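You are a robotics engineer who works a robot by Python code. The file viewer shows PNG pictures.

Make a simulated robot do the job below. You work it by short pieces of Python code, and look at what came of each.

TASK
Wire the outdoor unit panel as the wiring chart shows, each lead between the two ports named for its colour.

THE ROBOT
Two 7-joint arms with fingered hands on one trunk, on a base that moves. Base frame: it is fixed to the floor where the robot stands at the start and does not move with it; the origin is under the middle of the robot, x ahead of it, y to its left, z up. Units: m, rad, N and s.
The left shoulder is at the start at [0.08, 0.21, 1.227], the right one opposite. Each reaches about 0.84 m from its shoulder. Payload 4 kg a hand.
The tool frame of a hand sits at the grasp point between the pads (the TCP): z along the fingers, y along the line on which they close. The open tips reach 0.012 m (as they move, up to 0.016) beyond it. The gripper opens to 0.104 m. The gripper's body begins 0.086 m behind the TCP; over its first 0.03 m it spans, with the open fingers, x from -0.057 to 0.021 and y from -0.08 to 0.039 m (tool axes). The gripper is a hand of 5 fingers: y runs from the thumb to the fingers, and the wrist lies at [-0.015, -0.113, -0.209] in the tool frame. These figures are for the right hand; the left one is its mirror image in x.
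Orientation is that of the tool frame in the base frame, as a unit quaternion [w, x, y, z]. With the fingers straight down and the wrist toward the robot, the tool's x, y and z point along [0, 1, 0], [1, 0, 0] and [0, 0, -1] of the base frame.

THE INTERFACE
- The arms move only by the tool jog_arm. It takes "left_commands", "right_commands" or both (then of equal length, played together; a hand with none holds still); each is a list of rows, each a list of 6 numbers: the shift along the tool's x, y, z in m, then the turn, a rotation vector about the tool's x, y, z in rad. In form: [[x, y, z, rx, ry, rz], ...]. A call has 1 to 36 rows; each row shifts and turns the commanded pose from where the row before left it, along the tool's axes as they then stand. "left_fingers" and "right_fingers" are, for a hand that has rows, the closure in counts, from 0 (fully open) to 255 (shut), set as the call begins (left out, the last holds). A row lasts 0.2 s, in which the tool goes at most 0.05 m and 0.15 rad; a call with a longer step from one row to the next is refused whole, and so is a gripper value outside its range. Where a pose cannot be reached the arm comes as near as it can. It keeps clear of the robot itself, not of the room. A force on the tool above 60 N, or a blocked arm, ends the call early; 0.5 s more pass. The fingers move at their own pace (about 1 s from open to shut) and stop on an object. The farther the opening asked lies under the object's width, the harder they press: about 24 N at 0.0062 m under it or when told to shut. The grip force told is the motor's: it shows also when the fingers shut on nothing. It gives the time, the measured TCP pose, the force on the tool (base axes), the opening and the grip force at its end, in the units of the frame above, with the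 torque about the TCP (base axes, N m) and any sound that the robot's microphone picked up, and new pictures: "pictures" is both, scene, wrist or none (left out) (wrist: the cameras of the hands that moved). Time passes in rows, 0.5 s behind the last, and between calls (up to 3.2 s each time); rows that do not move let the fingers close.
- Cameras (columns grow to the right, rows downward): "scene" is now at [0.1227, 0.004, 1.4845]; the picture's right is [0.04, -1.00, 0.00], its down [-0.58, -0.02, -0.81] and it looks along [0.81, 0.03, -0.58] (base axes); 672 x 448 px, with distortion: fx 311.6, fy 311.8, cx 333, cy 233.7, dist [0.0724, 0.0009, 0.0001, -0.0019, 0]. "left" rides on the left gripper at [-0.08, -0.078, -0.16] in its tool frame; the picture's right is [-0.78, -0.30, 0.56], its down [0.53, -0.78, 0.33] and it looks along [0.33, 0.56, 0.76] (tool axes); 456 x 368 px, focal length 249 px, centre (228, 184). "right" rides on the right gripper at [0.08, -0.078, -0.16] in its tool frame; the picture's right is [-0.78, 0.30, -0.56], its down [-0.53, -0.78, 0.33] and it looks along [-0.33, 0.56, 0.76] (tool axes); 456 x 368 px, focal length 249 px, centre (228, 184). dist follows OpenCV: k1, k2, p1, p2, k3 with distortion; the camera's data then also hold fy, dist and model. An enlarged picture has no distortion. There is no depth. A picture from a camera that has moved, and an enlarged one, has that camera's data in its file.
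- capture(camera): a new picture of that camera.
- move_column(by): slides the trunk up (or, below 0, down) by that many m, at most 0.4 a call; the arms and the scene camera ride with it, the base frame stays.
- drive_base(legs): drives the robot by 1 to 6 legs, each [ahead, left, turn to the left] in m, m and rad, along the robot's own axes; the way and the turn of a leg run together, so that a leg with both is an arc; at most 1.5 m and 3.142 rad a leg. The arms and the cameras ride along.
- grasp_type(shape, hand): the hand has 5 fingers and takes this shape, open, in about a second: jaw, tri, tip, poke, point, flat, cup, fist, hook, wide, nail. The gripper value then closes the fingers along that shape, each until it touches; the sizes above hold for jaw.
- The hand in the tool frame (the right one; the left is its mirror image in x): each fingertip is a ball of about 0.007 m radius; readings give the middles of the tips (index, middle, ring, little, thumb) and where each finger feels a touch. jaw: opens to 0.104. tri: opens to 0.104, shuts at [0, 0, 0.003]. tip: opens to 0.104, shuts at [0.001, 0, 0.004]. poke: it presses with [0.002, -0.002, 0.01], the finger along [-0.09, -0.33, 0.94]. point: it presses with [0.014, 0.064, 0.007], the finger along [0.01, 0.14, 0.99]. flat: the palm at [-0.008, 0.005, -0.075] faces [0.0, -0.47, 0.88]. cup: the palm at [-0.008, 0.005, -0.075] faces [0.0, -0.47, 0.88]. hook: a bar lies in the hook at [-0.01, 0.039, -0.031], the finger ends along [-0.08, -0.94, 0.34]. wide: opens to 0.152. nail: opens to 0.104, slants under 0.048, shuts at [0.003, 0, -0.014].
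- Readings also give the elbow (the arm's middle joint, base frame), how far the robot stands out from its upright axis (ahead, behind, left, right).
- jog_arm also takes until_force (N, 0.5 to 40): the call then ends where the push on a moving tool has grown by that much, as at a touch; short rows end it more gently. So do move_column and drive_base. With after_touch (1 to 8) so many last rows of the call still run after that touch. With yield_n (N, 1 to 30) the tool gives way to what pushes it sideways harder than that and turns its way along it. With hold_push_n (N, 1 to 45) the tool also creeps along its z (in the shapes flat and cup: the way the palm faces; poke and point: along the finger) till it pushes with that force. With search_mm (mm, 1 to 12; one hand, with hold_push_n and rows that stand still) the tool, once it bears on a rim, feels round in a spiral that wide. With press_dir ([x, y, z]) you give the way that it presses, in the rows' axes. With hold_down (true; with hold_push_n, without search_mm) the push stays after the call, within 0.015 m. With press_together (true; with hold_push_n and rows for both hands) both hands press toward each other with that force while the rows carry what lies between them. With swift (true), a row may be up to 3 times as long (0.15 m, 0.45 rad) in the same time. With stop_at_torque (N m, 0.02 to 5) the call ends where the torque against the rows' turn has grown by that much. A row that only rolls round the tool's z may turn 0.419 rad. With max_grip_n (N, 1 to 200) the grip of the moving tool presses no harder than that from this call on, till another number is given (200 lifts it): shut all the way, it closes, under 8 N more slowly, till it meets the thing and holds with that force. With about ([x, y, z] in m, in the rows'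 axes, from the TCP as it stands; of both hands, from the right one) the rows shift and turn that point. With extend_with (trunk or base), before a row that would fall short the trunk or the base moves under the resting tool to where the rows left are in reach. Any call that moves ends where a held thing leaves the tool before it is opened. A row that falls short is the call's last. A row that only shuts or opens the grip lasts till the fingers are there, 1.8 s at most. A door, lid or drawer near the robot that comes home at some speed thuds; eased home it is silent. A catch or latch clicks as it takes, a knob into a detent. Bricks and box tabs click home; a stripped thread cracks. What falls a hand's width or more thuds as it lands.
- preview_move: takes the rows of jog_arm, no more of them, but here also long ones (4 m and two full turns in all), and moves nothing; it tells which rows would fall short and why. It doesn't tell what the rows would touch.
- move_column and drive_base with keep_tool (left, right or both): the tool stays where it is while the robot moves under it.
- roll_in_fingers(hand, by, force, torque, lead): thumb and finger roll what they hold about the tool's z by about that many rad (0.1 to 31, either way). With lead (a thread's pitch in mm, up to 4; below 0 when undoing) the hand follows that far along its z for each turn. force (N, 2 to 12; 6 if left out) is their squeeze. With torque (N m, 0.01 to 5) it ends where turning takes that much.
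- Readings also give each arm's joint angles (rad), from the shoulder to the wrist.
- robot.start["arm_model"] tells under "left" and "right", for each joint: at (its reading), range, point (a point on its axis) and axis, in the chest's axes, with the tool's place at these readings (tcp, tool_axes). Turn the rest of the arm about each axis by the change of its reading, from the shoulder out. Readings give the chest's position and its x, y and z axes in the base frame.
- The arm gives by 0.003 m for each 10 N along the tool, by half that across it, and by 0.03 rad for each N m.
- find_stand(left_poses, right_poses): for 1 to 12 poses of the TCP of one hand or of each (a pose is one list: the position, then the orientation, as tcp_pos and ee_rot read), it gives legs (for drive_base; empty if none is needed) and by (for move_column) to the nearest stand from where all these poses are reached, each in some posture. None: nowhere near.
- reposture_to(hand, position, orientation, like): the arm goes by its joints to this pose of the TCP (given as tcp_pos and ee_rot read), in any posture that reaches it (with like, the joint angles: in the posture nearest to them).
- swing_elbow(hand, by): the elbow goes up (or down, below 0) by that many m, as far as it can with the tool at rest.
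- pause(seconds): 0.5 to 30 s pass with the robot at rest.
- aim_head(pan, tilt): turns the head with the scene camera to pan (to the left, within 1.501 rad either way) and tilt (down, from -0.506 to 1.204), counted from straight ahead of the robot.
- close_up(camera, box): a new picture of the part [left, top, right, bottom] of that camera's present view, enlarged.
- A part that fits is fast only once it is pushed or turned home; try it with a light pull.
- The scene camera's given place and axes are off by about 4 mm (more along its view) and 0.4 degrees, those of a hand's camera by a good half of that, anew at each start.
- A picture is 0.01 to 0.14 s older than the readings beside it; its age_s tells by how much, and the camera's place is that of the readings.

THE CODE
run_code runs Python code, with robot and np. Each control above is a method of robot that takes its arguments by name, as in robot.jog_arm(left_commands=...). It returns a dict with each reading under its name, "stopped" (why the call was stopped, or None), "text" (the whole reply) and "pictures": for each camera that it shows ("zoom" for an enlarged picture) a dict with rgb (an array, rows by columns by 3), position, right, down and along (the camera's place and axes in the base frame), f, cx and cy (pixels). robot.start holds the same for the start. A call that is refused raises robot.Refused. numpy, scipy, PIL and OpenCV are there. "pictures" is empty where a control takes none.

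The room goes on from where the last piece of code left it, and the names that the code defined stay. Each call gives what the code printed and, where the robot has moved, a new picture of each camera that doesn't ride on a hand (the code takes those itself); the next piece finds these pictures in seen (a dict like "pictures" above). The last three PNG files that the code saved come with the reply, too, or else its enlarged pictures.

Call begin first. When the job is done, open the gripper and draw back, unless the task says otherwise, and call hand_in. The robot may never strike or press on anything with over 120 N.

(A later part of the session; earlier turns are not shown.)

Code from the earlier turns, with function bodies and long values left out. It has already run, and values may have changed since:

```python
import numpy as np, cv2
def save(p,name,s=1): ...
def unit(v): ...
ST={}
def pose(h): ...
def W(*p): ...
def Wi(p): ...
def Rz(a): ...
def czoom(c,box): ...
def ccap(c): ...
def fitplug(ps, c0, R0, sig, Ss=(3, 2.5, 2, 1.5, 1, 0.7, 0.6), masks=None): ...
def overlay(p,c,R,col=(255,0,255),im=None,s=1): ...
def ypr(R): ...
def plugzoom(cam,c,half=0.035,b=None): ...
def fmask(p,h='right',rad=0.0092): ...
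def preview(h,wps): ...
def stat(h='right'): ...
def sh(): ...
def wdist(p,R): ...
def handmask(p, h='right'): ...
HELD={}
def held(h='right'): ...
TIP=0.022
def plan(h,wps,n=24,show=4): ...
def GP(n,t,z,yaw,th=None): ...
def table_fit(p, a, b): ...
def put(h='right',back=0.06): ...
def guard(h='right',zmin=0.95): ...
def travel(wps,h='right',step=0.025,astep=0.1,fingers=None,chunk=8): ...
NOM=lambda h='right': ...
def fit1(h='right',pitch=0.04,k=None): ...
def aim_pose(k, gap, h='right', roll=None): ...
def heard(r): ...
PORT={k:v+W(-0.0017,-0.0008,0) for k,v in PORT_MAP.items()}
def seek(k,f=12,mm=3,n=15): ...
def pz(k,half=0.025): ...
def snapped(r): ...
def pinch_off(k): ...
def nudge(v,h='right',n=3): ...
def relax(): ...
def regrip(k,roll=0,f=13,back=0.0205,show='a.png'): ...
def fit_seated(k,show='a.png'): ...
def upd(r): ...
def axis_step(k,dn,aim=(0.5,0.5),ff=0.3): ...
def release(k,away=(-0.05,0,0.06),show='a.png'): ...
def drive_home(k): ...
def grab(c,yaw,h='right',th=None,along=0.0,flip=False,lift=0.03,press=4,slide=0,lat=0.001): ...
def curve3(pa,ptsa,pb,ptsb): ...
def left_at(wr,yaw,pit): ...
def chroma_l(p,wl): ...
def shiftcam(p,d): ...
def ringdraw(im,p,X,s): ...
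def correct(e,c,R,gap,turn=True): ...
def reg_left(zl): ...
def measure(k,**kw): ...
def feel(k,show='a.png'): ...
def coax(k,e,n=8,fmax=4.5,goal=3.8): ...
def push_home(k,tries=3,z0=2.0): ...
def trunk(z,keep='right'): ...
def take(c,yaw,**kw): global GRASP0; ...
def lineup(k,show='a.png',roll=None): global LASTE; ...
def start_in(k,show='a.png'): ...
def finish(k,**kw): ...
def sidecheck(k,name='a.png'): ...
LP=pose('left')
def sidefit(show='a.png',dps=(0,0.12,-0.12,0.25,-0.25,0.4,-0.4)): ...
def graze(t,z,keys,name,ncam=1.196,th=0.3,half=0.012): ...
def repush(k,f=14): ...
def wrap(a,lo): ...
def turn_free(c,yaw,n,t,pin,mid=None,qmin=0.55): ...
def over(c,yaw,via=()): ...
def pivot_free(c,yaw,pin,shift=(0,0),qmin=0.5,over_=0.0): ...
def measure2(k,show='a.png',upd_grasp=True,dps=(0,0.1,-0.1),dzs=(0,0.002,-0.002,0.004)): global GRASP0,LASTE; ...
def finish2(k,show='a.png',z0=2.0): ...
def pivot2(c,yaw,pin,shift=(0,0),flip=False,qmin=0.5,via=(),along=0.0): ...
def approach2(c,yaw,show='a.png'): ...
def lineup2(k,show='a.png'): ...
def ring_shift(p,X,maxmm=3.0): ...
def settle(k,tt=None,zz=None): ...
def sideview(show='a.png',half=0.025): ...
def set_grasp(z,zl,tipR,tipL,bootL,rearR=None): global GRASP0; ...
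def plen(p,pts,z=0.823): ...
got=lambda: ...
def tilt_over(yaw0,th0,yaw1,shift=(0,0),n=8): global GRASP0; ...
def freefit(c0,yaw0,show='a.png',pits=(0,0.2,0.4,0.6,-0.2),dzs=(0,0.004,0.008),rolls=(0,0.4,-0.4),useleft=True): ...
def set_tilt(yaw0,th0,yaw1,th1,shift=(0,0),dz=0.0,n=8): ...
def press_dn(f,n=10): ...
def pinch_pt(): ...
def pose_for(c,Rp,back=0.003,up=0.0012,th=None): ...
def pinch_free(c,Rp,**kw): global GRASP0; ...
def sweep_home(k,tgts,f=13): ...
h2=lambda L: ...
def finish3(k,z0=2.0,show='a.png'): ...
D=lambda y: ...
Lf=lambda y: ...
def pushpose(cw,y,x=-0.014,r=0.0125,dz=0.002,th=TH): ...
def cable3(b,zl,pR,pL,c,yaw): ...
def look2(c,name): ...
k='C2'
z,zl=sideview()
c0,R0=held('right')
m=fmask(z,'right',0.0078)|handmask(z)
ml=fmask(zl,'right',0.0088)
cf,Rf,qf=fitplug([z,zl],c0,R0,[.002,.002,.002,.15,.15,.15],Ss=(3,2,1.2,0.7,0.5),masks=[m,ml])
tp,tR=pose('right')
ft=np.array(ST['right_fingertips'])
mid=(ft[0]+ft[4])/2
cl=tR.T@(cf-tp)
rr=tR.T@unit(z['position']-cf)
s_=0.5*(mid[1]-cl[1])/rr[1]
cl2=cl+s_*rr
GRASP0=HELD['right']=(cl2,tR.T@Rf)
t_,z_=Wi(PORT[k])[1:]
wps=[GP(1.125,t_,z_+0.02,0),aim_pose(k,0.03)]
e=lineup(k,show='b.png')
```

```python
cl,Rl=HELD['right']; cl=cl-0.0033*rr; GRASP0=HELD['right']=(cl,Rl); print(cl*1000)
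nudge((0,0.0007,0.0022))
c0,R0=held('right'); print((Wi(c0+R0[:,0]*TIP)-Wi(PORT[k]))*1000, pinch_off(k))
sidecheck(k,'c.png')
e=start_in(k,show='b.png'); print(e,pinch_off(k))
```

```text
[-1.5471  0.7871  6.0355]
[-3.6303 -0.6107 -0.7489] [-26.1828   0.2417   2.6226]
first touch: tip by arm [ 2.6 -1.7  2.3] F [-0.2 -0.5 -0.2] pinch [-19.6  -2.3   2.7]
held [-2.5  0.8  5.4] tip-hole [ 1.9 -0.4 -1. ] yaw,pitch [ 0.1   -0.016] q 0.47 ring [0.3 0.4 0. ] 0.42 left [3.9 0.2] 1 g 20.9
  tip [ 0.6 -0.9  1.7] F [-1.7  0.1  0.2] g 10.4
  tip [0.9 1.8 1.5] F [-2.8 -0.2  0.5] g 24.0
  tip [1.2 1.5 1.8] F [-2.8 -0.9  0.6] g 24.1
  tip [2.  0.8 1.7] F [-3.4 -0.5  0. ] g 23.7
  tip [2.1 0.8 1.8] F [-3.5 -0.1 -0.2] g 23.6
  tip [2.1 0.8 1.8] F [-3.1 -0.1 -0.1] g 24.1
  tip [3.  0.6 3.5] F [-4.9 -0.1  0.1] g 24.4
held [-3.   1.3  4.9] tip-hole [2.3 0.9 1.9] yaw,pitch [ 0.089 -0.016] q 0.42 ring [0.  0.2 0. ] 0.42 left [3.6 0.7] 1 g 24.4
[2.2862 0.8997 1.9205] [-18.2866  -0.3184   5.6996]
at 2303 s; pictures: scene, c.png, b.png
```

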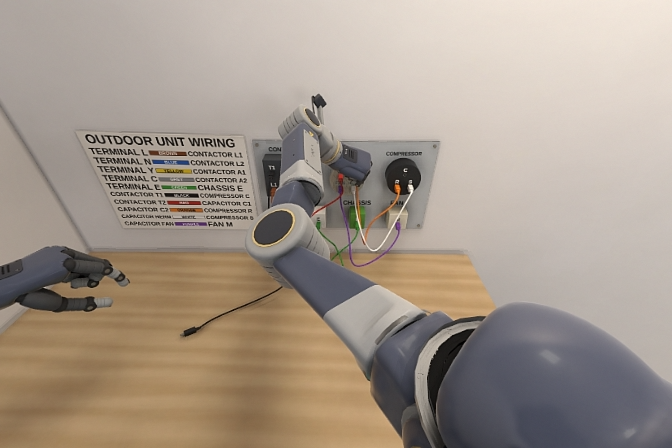

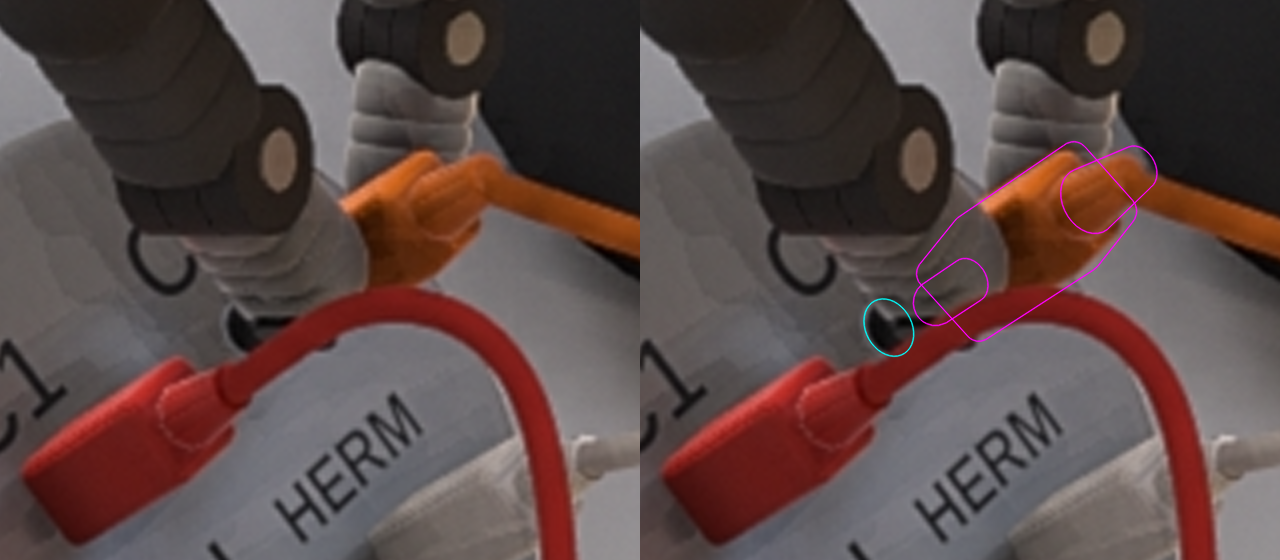

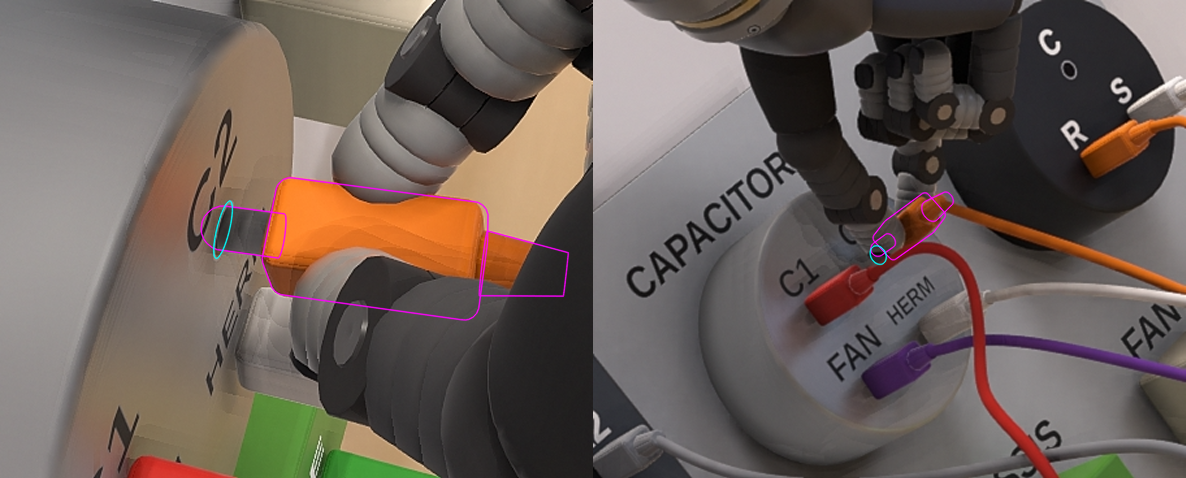

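```python
ok=finish3(k,z0=3.6)
stat()
```

```text
moved [ 3.0568  2.2926 -0.5   ] F [-9.8906 -1.8698  0.6   ] [-9.8375 -2.1945  1.01  ] w 0.0066 24.2
  pinch [-15.1   1.4   4.9]
moved [ 0.5915 -1.2248 -2.2   ] F [-11.4473  -1.4867   3.2   ] [-11.9643  -2.379    2.62  ] w 0.0069 23.8
  pinch [-14.5  -1.1   2.9]
>> 2309.4 heard: snap
moved [ 2.6098  2.0686 -1.4   ] F [-11.4996  -2.9      1.6   ] [-11.9008  -3.2644   2.11  ] w 0.007 23.9
['heard: snap']
[-11.5   2.    1.7]
moved [ 1.5577 -1.5012  0.8   ] F [-12.6626  -2.588    1.7   ] [-12.9347  -2.4067   1.57  ] w 0.007 24.1
moved [ 0.1434 -0.3308  0.1   ] F [-13.0123  -1.7118   0.7   ] [-12.6645  -1.5308   1.2   ] w 0.0071 24.0
  settle pinch [-10.2   0.6   1.9]
C2 snap True
tcp [ 1.1411 -0.2085  1.1766] q [ 0.05  1.6   1.06  0.82 -1.89 -1.38  1.74] elbow [ 0.735 -0.06   1.222] w 0.0206 F 0.0 t 2319.9
at 2320 s; pictures: scene, a.png
```

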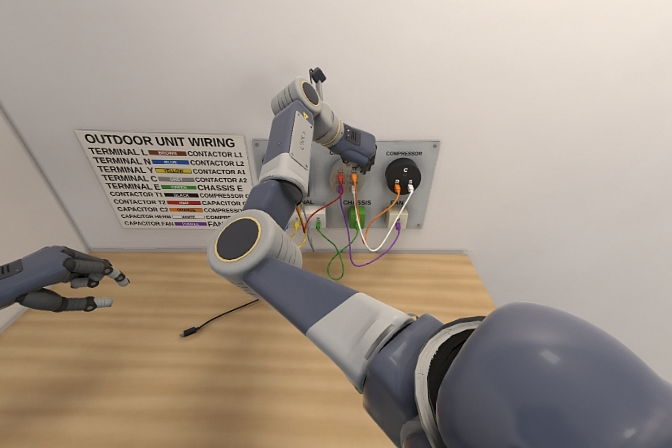

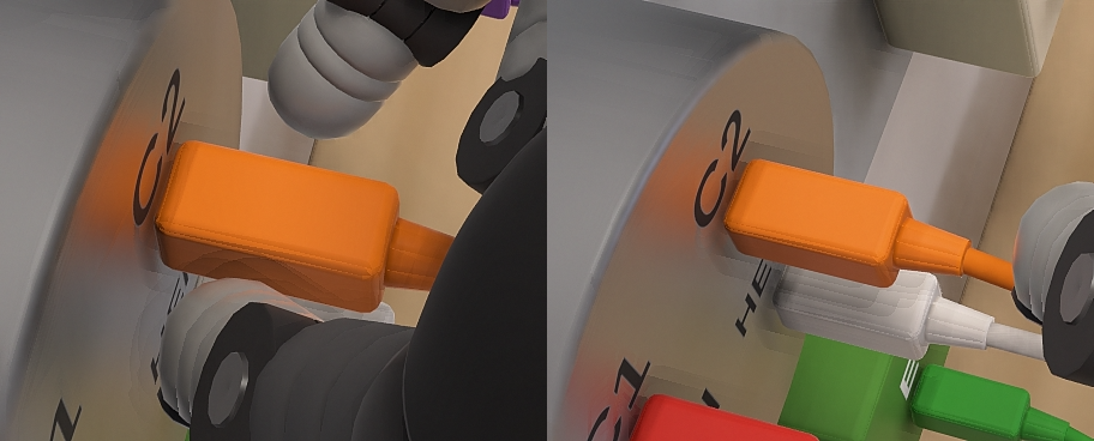

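```python
wl=[(W(0.64,0.28,1.10),LP[1])]
print(preview('left',wl)); travel(wl,h='left')
wps=[GP(1.03,-0.2,1.18,0.3),GP(0.96,-0.03,1.10,1.1),GP(0.93,0.13,1.02,1.9)]
print(preview('right',wps))
travel(wps,step=0.02); stat()
b=ccap('right'); save(b,'a.png',2)
```

```text
every row is in reach
left fingertips at the last pose, as now bent (base frame): [[0.594, 0.378, 1.108], [0.56, 0.417, 1.134], [0.565, 0.434, 1.138], [0.568, 0.445, 1.143], [0.57, 0.398, 1.085]]
travel: err 0.0014 0.0 lowest elbow 1.0456
every row is in reach
right fingertips at the last pose, as now bent (base frame): [[0.906, 0.303, 1.018], [0.905, 0.262, 1.055], [0.911, 0.245, 1.053], [0.916, 0.233, 1.053], [0.876, 0.286, 1.018]]
travel: err 0.0012 0.004 lowest elbow 1.1788
tcp [0.9308 0.1295 1.0192] q [-0.57  1.43  1.52  1.46 -0.66 -1.23 -0.38] elbow [0.567 0.022 1.179] w 0.0206 F 0.1 t 2331.1
at 2331 s; pictures: scene, a.png
```

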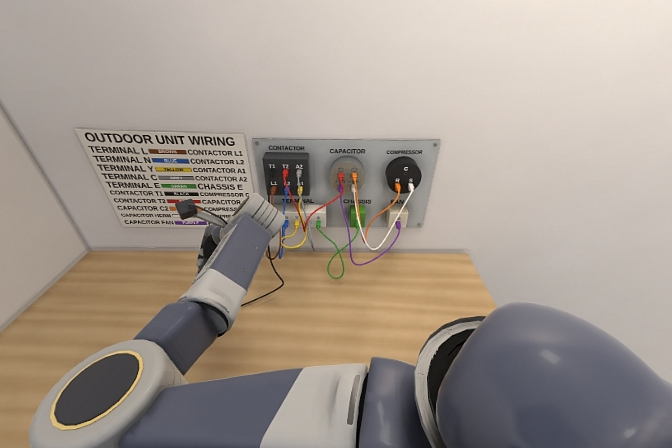

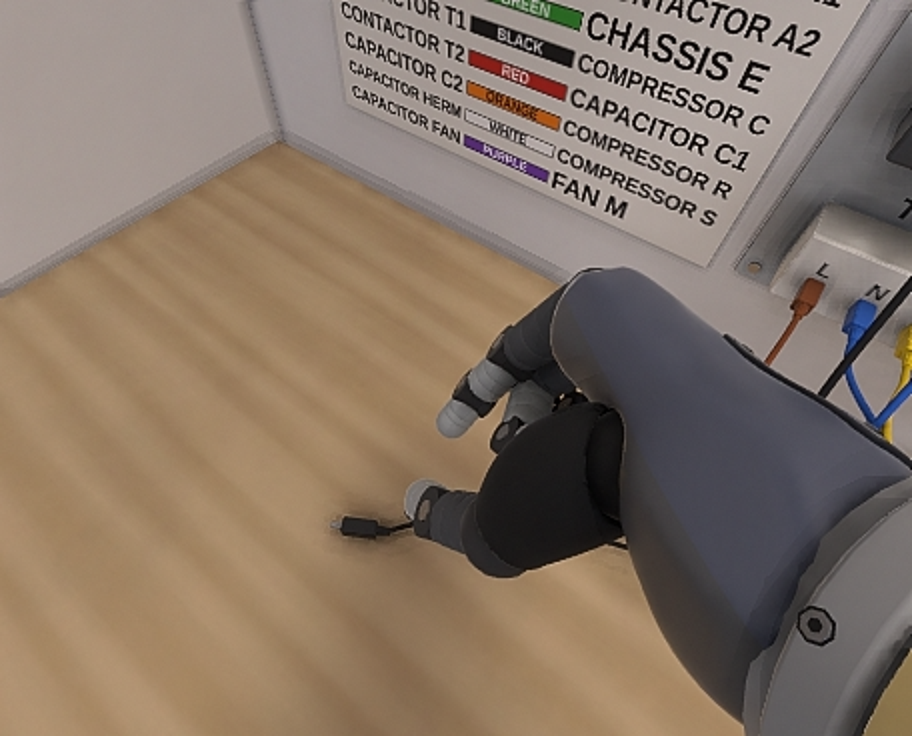

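```python
c,yaw=table_fit(b,(360/2,528/2),(331/2,523/2))
upd(robot.move_column(by=-0.05)); stat()
wps=[GP(*Wi(c+[0,0,0.07]),yaw)]
tx=preview('right',wps+[GP(*Wi(c+[0,0,0.005]),yaw)]); print(tx)
travel(wps,step=0.015); stat()
c,yaw,q=approach2(c,yaw,show='a.png')
zl=plugzoom('left',c+[0,0,0.02],0.12); save(zl,'b.png',1.5)
```

```text
[0.9228 0.1954 0.8272] 2.02
tcp [0.9312 0.1288 0.9691] q [-0.57  1.44  1.54  1.46 -0.67 -1.22 -0.38] elbow [0.566 0.021 1.131] w 0.0206 F 0.0 t 2332.3
every row is in reach
right fingertips at the last pose, as now bent (base frame): [[0.886, 0.368, 0.83], [0.89, 0.327, 0.867], [0.898, 0.311, 0.865], [0.904, 0.299, 0.865], [0.858, 0.348, 0.831]]
travel: err 0.0023 0.005 lowest elbow 1.094
tcp [0.9241 0.1973 0.8978] q [-0.54  1.33  1.6   1.18 -0.58 -1.05 -0.39] elbow [0.578 0.014 1.094] w 0.0206 F 0.1 t 2334.2
off target right 0.0034 0.006
fit [0.9212 0.1955 0.8272] yaw 2.09 q 0.82
fit [0.9225 0.1939 0.8272] yaw 2.087 q 0.56
at 2337 s; pictures: scene, a.png, b.png
```

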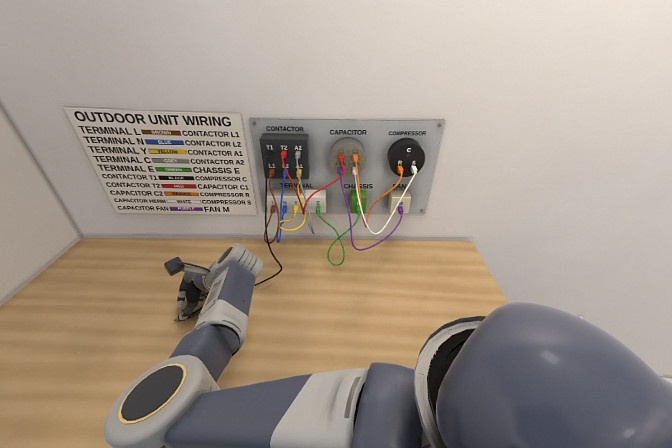

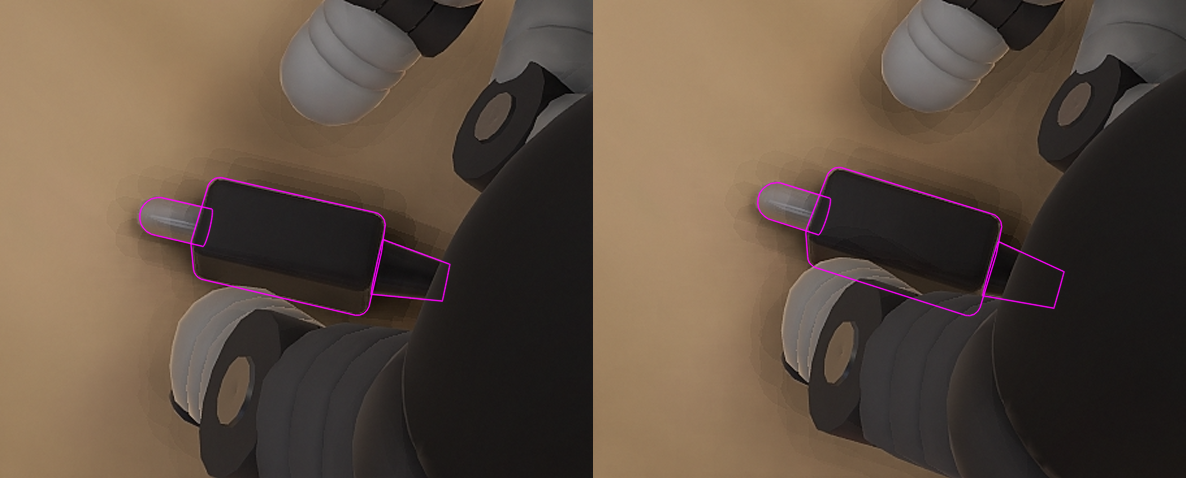

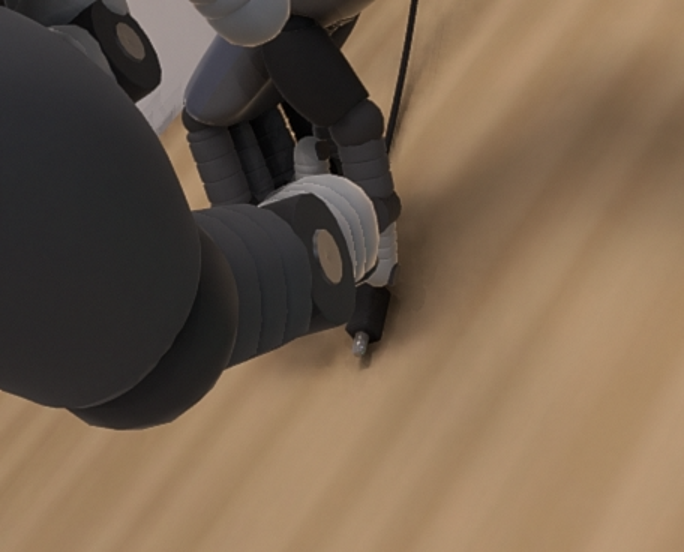

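```python
k='cC'
ok=take(c,yaw,lift=0.02); print(ok); stat()
c0,R0=held('right'); zr=plugzoom('right',c0,0.03)
save(overlay(zr,c0,R0,s=1.6),'a.png')
print(Wi(PORT['T1']),Wi(PORT['cC']))
```

```text
touch at [0.9278 0.1909 0.8334] aim [0.9258 0.19   0.833 ]
z 0.8314 w 0.0084 in hand [ 0.0027 -0.0033  0.0068] Fz 2.0
True
tcp [0.926  0.1917 0.8504] q [-0.46  1.24  1.61  1.07 -0.47 -1.04 -0.51] elbow [0.594 0.006 1.07 ] w 0.007 F 10.7 t 2344.7
[1.2059 0.011  1.1213] [ 1.206  -0.3453  1.1173]
at 2345 s; pictures: scene, a.png
```

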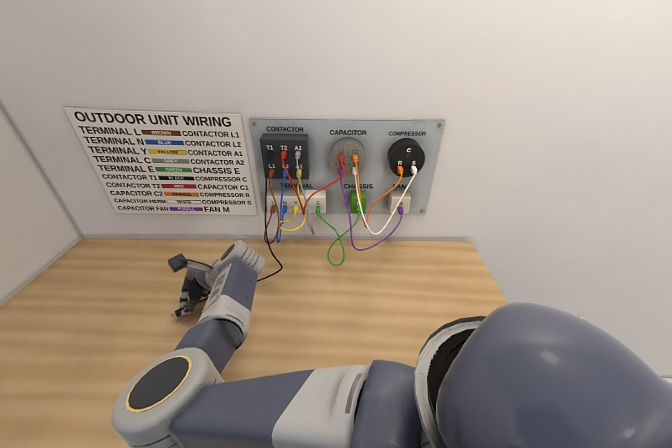

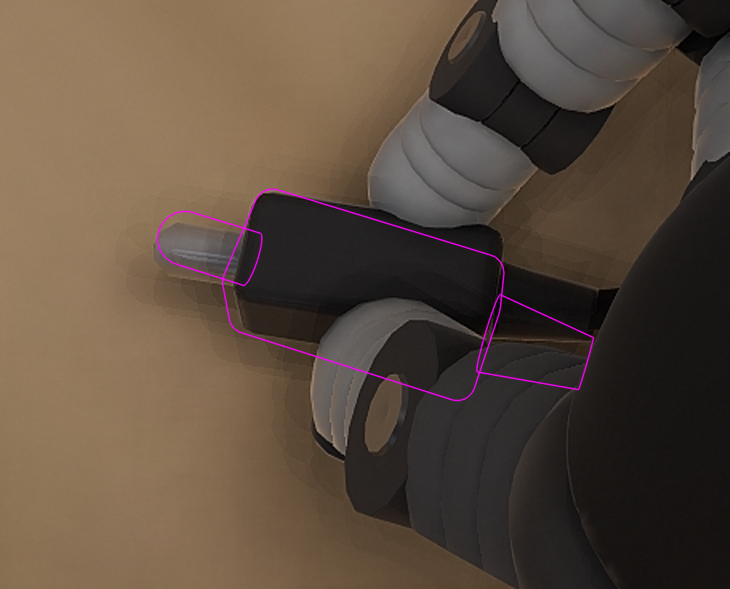

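```python
GRASP0=HELD['right']=(np.array([0.003,0.0,0.0062]),GRASP0[1]@Rz(0.14))
travel([GP(0.94,0.16,0.93,2.05)],step=0.01)
upd(robot.move_column(by=0.05)); stat()
wps=[GP(0.96,0.09,1.10,1.9),GP(0.98,-0.04,1.16,1.3),GP(1.0,-0.16,1.17,0.8)]
print(preview('right',wps+[GP(1.04,-0.28,1.16,0.45),GP(1.10,-0.345,1.15,0.3)]))
travel(wps,step=0.01,astep=0.08); stat()
wl=[(W(0.78,0.16,1.09),LP[1])]; travel(wl,h='left')
c0,R0=held('right'); zr=plugzoom('right',c0,0.03); zl=ccap('left')
save(np.concatenate([overlay(zr,c0,R0,s=1.5),overlay(zl,c0,R0,s=1.5)],1),'a.png')
```

```text
travel: err 0.0008 0.008 lowest elbow 1.1005
tcp [0.9405 0.1604 0.9797] q [-0.47  1.37  1.55  1.25 -0.57 -1.2  -0.46] elbow [0.596 0.016 1.158] w 0.0071 F 11.0 t 2348.6
every row is in reach
right fingertips at the last pose, as now bent (base frame): [[1.152, -0.149, 1.149], [1.109, -0.16, 1.196], [1.092, -0.167, 1.193], [1.08, -0.172, 1.19], [1.141, -0.13, 1.15]]
travel: err 0.0022 0.005 lowest elbow 1.1866
tcp [ 1.0004 -0.1607  1.1721] q [-0.39  1.6   1.13  1.79 -1.3  -1.25  0.32] elbow [0.626 0.008 1.219] w 0.0071 F 10.9 t 2359.9
travel: err 0.0014 0.002 lowest elbow 1.0481
at 2362 s; pictures: scene, a.png
```

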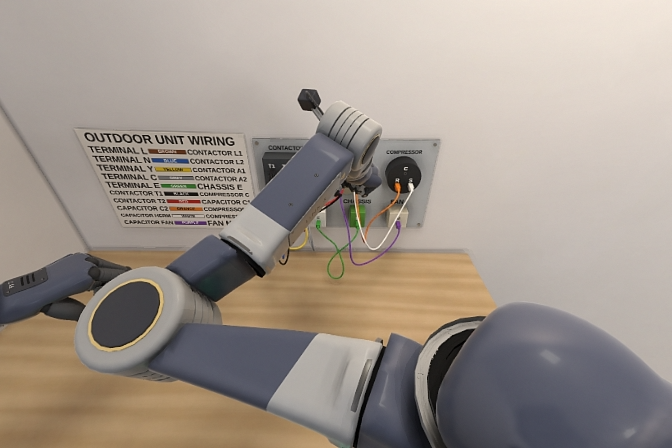

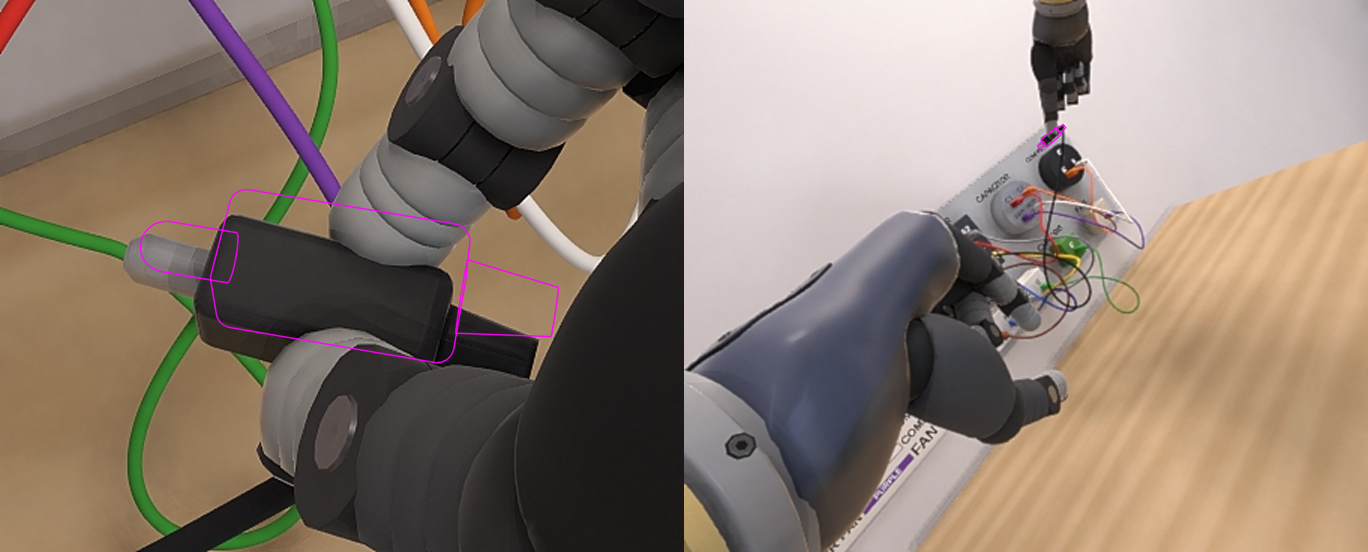

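```python
zl=plugzoom('left',W(1.1,-0.05,1.02),0.17); save(zl,'a.png',2)
ft=np.array(ST['right_fingertips']); print((ft[0]+ft[4])/2*1000)
travel([GP(1.03,-0.25,1.165,0.5)],step=0.008,astep=0.08); stat()
zl=plugzoom('left',W(1.1,-0.1,1.04),0.19); save(zl,'b.png',2)
```

```text
[ 2.25 -2.9   3.15]
travel: err 0.0024 0.006 lowest elbow 1.2108
tcp [ 1.0288 -0.2521  1.1651] q [-0.21  1.57  1.14  1.72 -1.39 -1.18  0.53] elbow [ 0.67  -0.011  1.211] w 0.0072 F 10.4 t 2366.0
at 2366 s; pictures: scene, a.png, b.png
```

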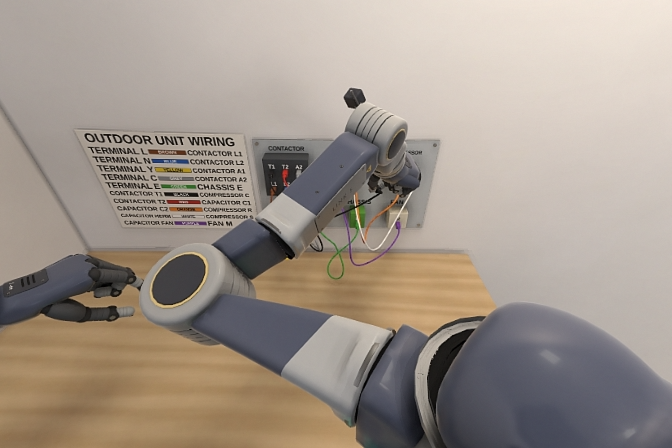

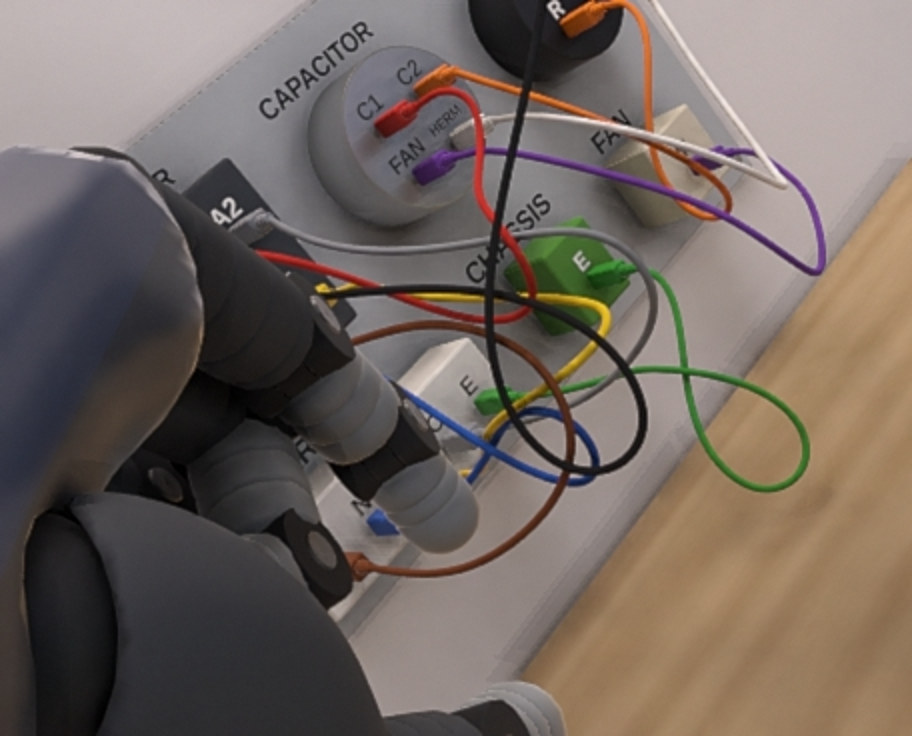

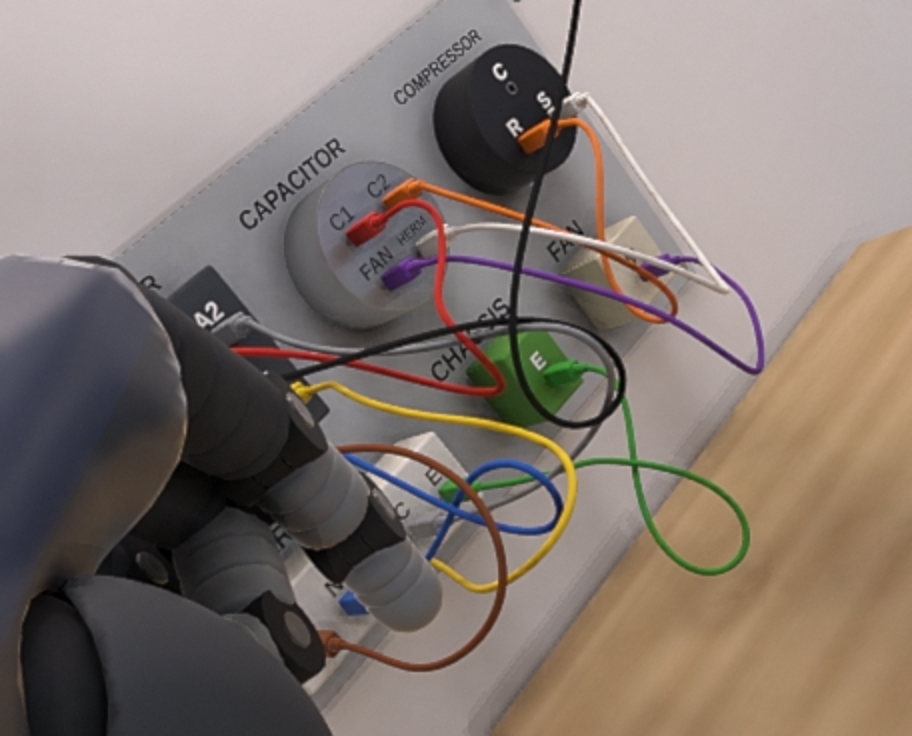

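```python
b=ccap('right'); save(b,'a.png',2)
s_=czoom('scene',[240,130,450,290]); save(s_,'b.png',1.5)
print(Wi(ST['right_wrist_force']))
```

```text
[ 0.2952 -0.0534  0.5   ]
at 2367 s; pictures: a.png, b.png
```

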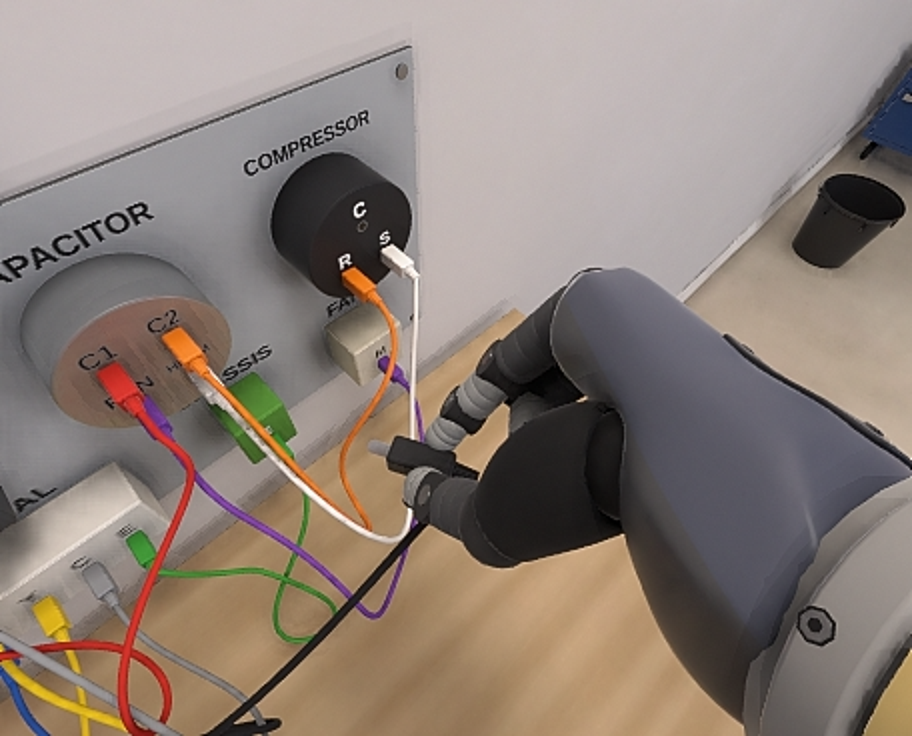

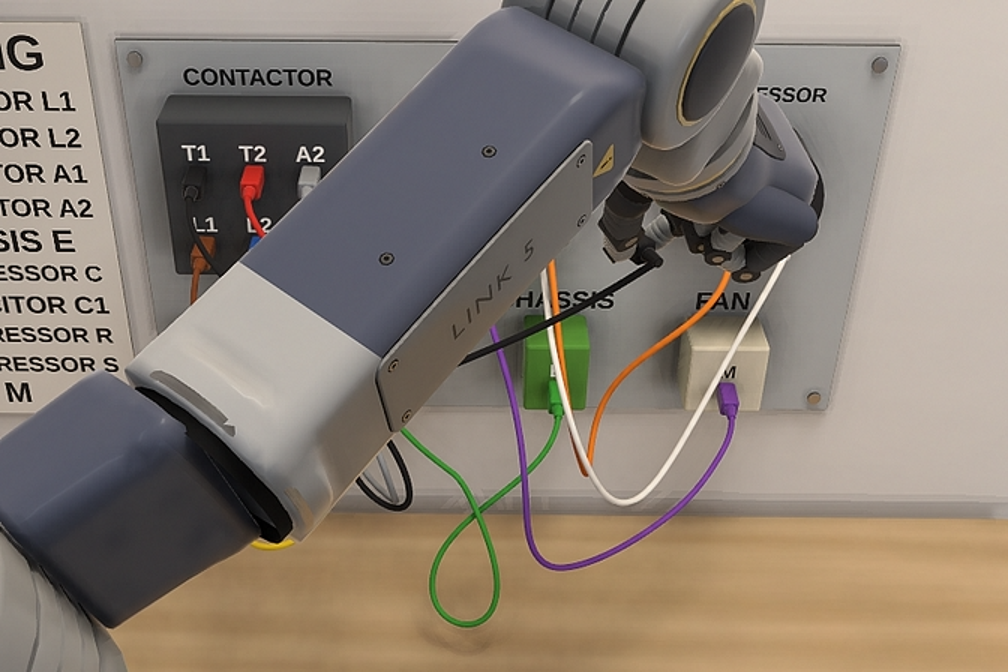

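```python
ims=[]
for p_ in [(1.06,-0.30,1.16,0.4),(1.085,-0.345,1.155,0.35)]:
    travel([GP(*p_)],step=0.005,astep=0.06)
    r=upd(robot.pause(seconds=1.0)); print(Wi(r['right_wrist_force']).round(2), ST['right_gripper_width'])
    zl=plugzoom('left',W(1.1,-0.14,1.07),0.19); ims.append(zl['rgb'])
save(np.concatenate(ims,1),'a.png',1.5)
s_=czoom('scene',[240,130,450,290]); save(s_,'b.png',1.5)
```

```text
travel: err 0.0011 0.009 lowest elbow 1.2158
[0.33 1.26 0.4 ] 0.0063
travel: err 0.003 0.007 lowest elbow 1.2112
[-0.73  0.44  0.5 ] 0.0072
at 2375 s; pictures: scene, a.png, b.png
```

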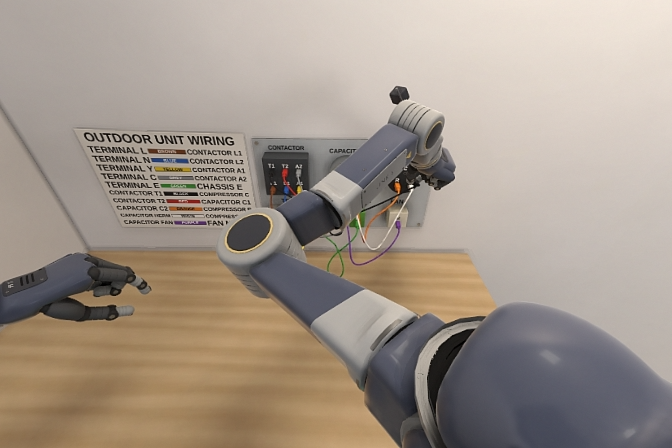

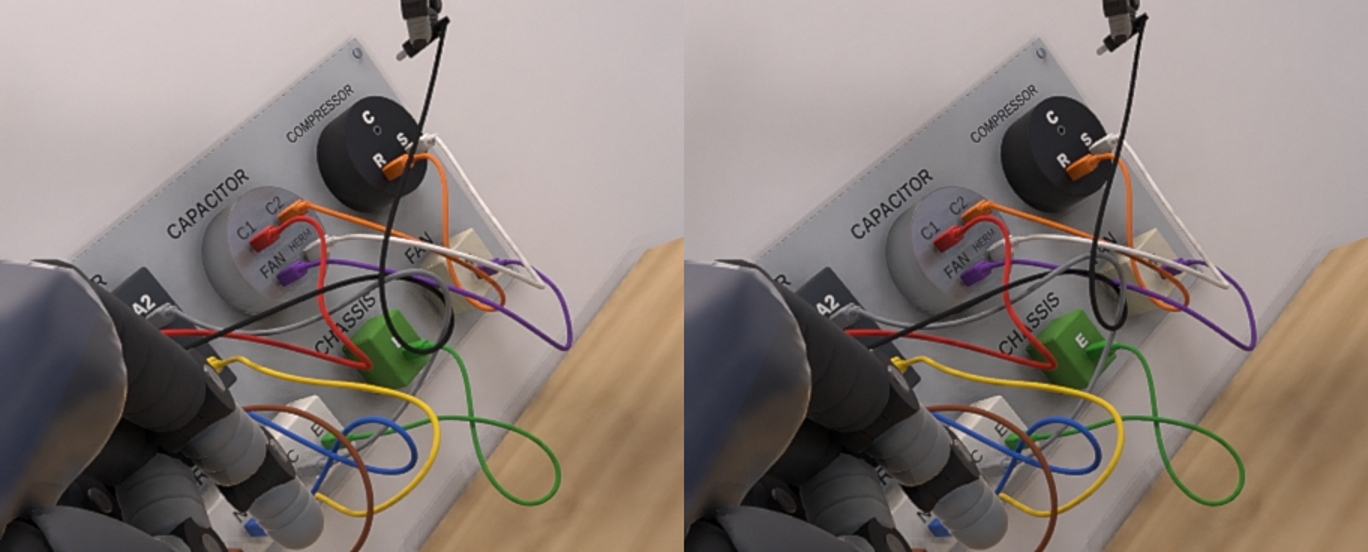

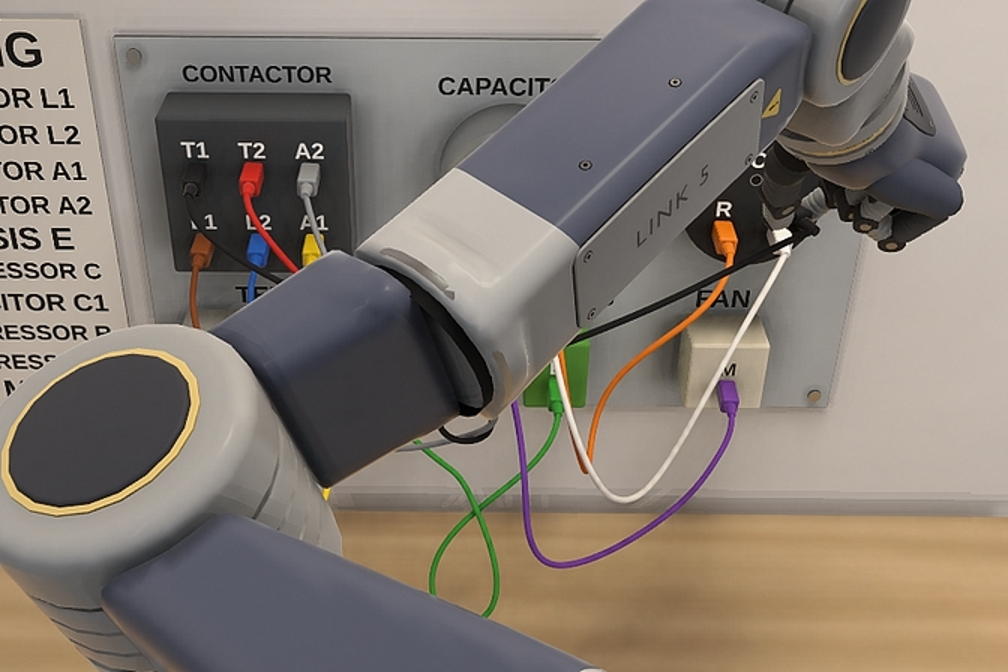

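```python
zl=plugzoom('left',W(1.09,-0.09,1.02),0.07); save(zl,'a.png',2)
b=ccap('right'); save(b,'b.png',2)
```

```text
at 2375 s; pictures: a.png, b.png
```

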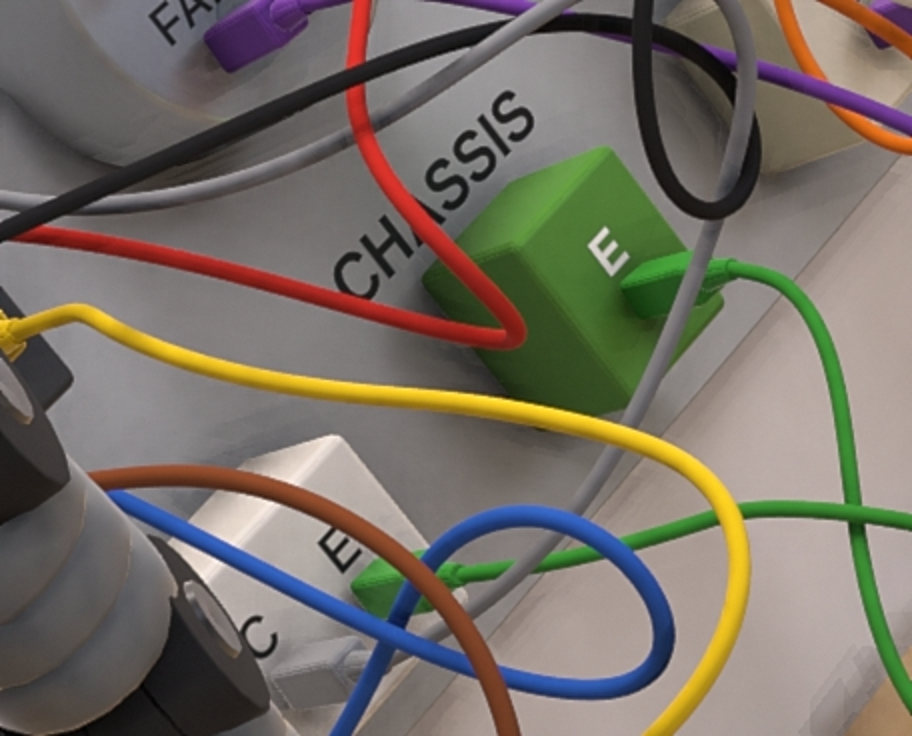

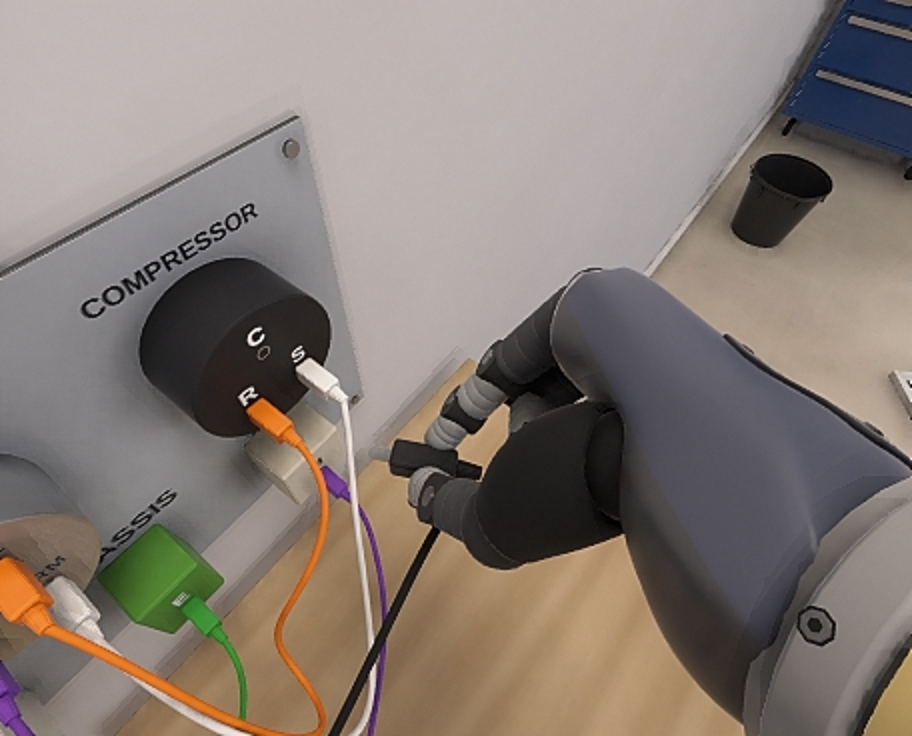

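```python
wps=[GP(1.03,-0.25,1.15,0.5),GP(0.99,-0.13,1.12,0.9),GP(0.96,-0.02,1.10,1.3)]
travel([(W(0.68,0.26,1.07),LP[1])],h='left')
print(preview('right',wps))
ims=[]
travel(wps[:2],step=0.008,astep=0.07); ims.append(plugzoom('left',W(1.08,-0.06,1.02),0.17)['rgb'])
travel(wps[2:],step=0.008,astep=0.07); ims.append(plugzoom('left',W(1.08,-0.06,1.02),0.17)['rgb']); stat()
save(np.concatenate(ims,1),'a.png',1.5)
b=ccap('right'); save(b,'b.png',2)
```

```text
travel: err 0.0019 0.002 lowest elbow 1.0391
every row is in reach
right fingertips at the last pose, as now bent (base frame): [[0.957, 0.153, 1.099], [0.943, 0.111, 1.146], [0.939, 0.093, 1.143], [0.937, 0.081, 1.14], [0.935, 0.155, 1.1]]
travel: err 0.0019 0.005 lowest elbow 1.1903
travel: err 0.0007 0.006 lowest elbow 1.1836
tcp [ 0.9603 -0.0206  1.1001] q [-0.59  1.49  1.31  1.82 -0.96 -1.24  0.01] elbow [0.562 0.025 1.184] w 0.0075 F 10.9 t 2390.3
at 2390 s; pictures: scene, a.png, b.png
```

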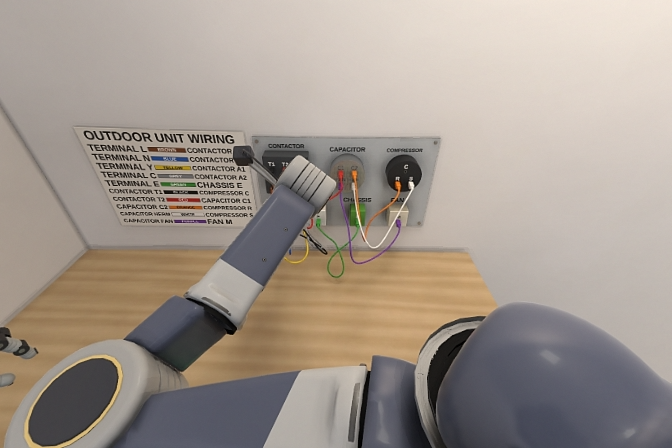

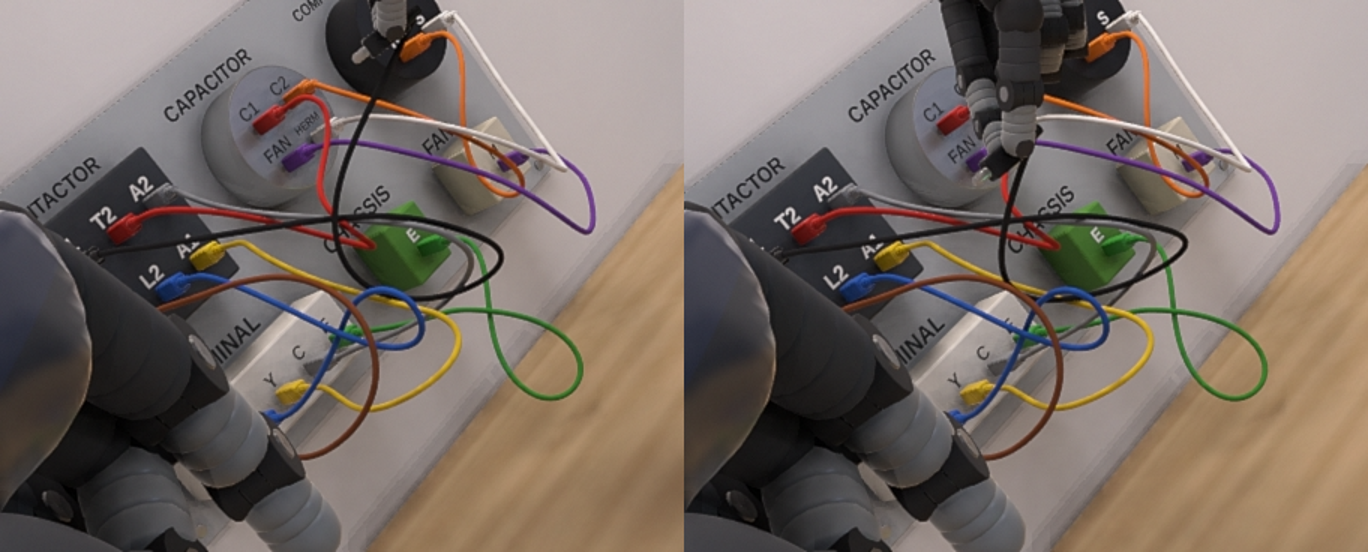

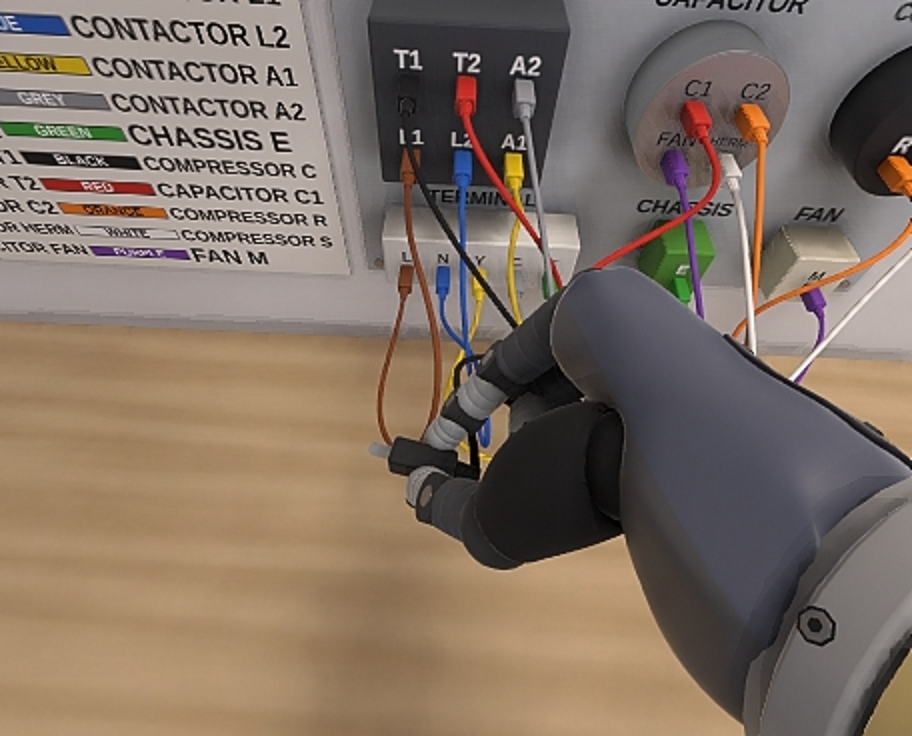

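```python
wps=[GP(0.93,0.0,1.22,1.3),GP(0.93,-0.05,1.35,1.1),GP(0.97,-0.17,1.35,0.7)]
wps2=[GP(1.05,-0.27,1.27,0.45),GP(1.10,-0.32,1.18,0.4)]
print(preview('right',wps+wps2))
ims=[]
travel(wps[:2],step=0.008,astep=0.07); ims.append(plugzoom('left',W(1.06,-0.06,1.14),0.22)['rgb']); stat()
travel(wps[2:],step=0.008,astep=0.07); ims.append(plugzoom('left',W(1.06,-0.1,1.14),0.22)['rgb']); stat()
save(np.concatenate(ims,1),'a.png',1.5)
s_=czoom('scene',[230,100,470,290]); save(s_,'b.png',1.5)
```

```text
every row is in reach
right fingertips at the last pose, as now bent (base frame): [[1.148, -0.123, 1.176], [1.107, -0.138, 1.224], [1.091, -0.146, 1.22], [1.08, -0.153, 1.218], [1.136, -0.105, 1.177]]
travel: err 0.0021 0.006 lowest elbow 1.2228
tcp [ 0.9311 -0.0513  1.3512] q [-0.47  1.91  0.73  1.46 -1.45 -1.68  0.38] elbow [0.6   0.006 1.301] w 0.0068 F 10.5 t 2399.8
travel: err 0.0015 0.006 lowest elbow 1.299
tcp [ 0.9705 -0.1689  1.3508] q [-0.26  1.88  0.72  1.47 -1.56 -1.63  0.5 ] elbow [ 0.657 -0.015  1.299] w 0.0069 F 10.8 t 2404.4
at 2404 s; pictures: scene, a.png, b.png
```

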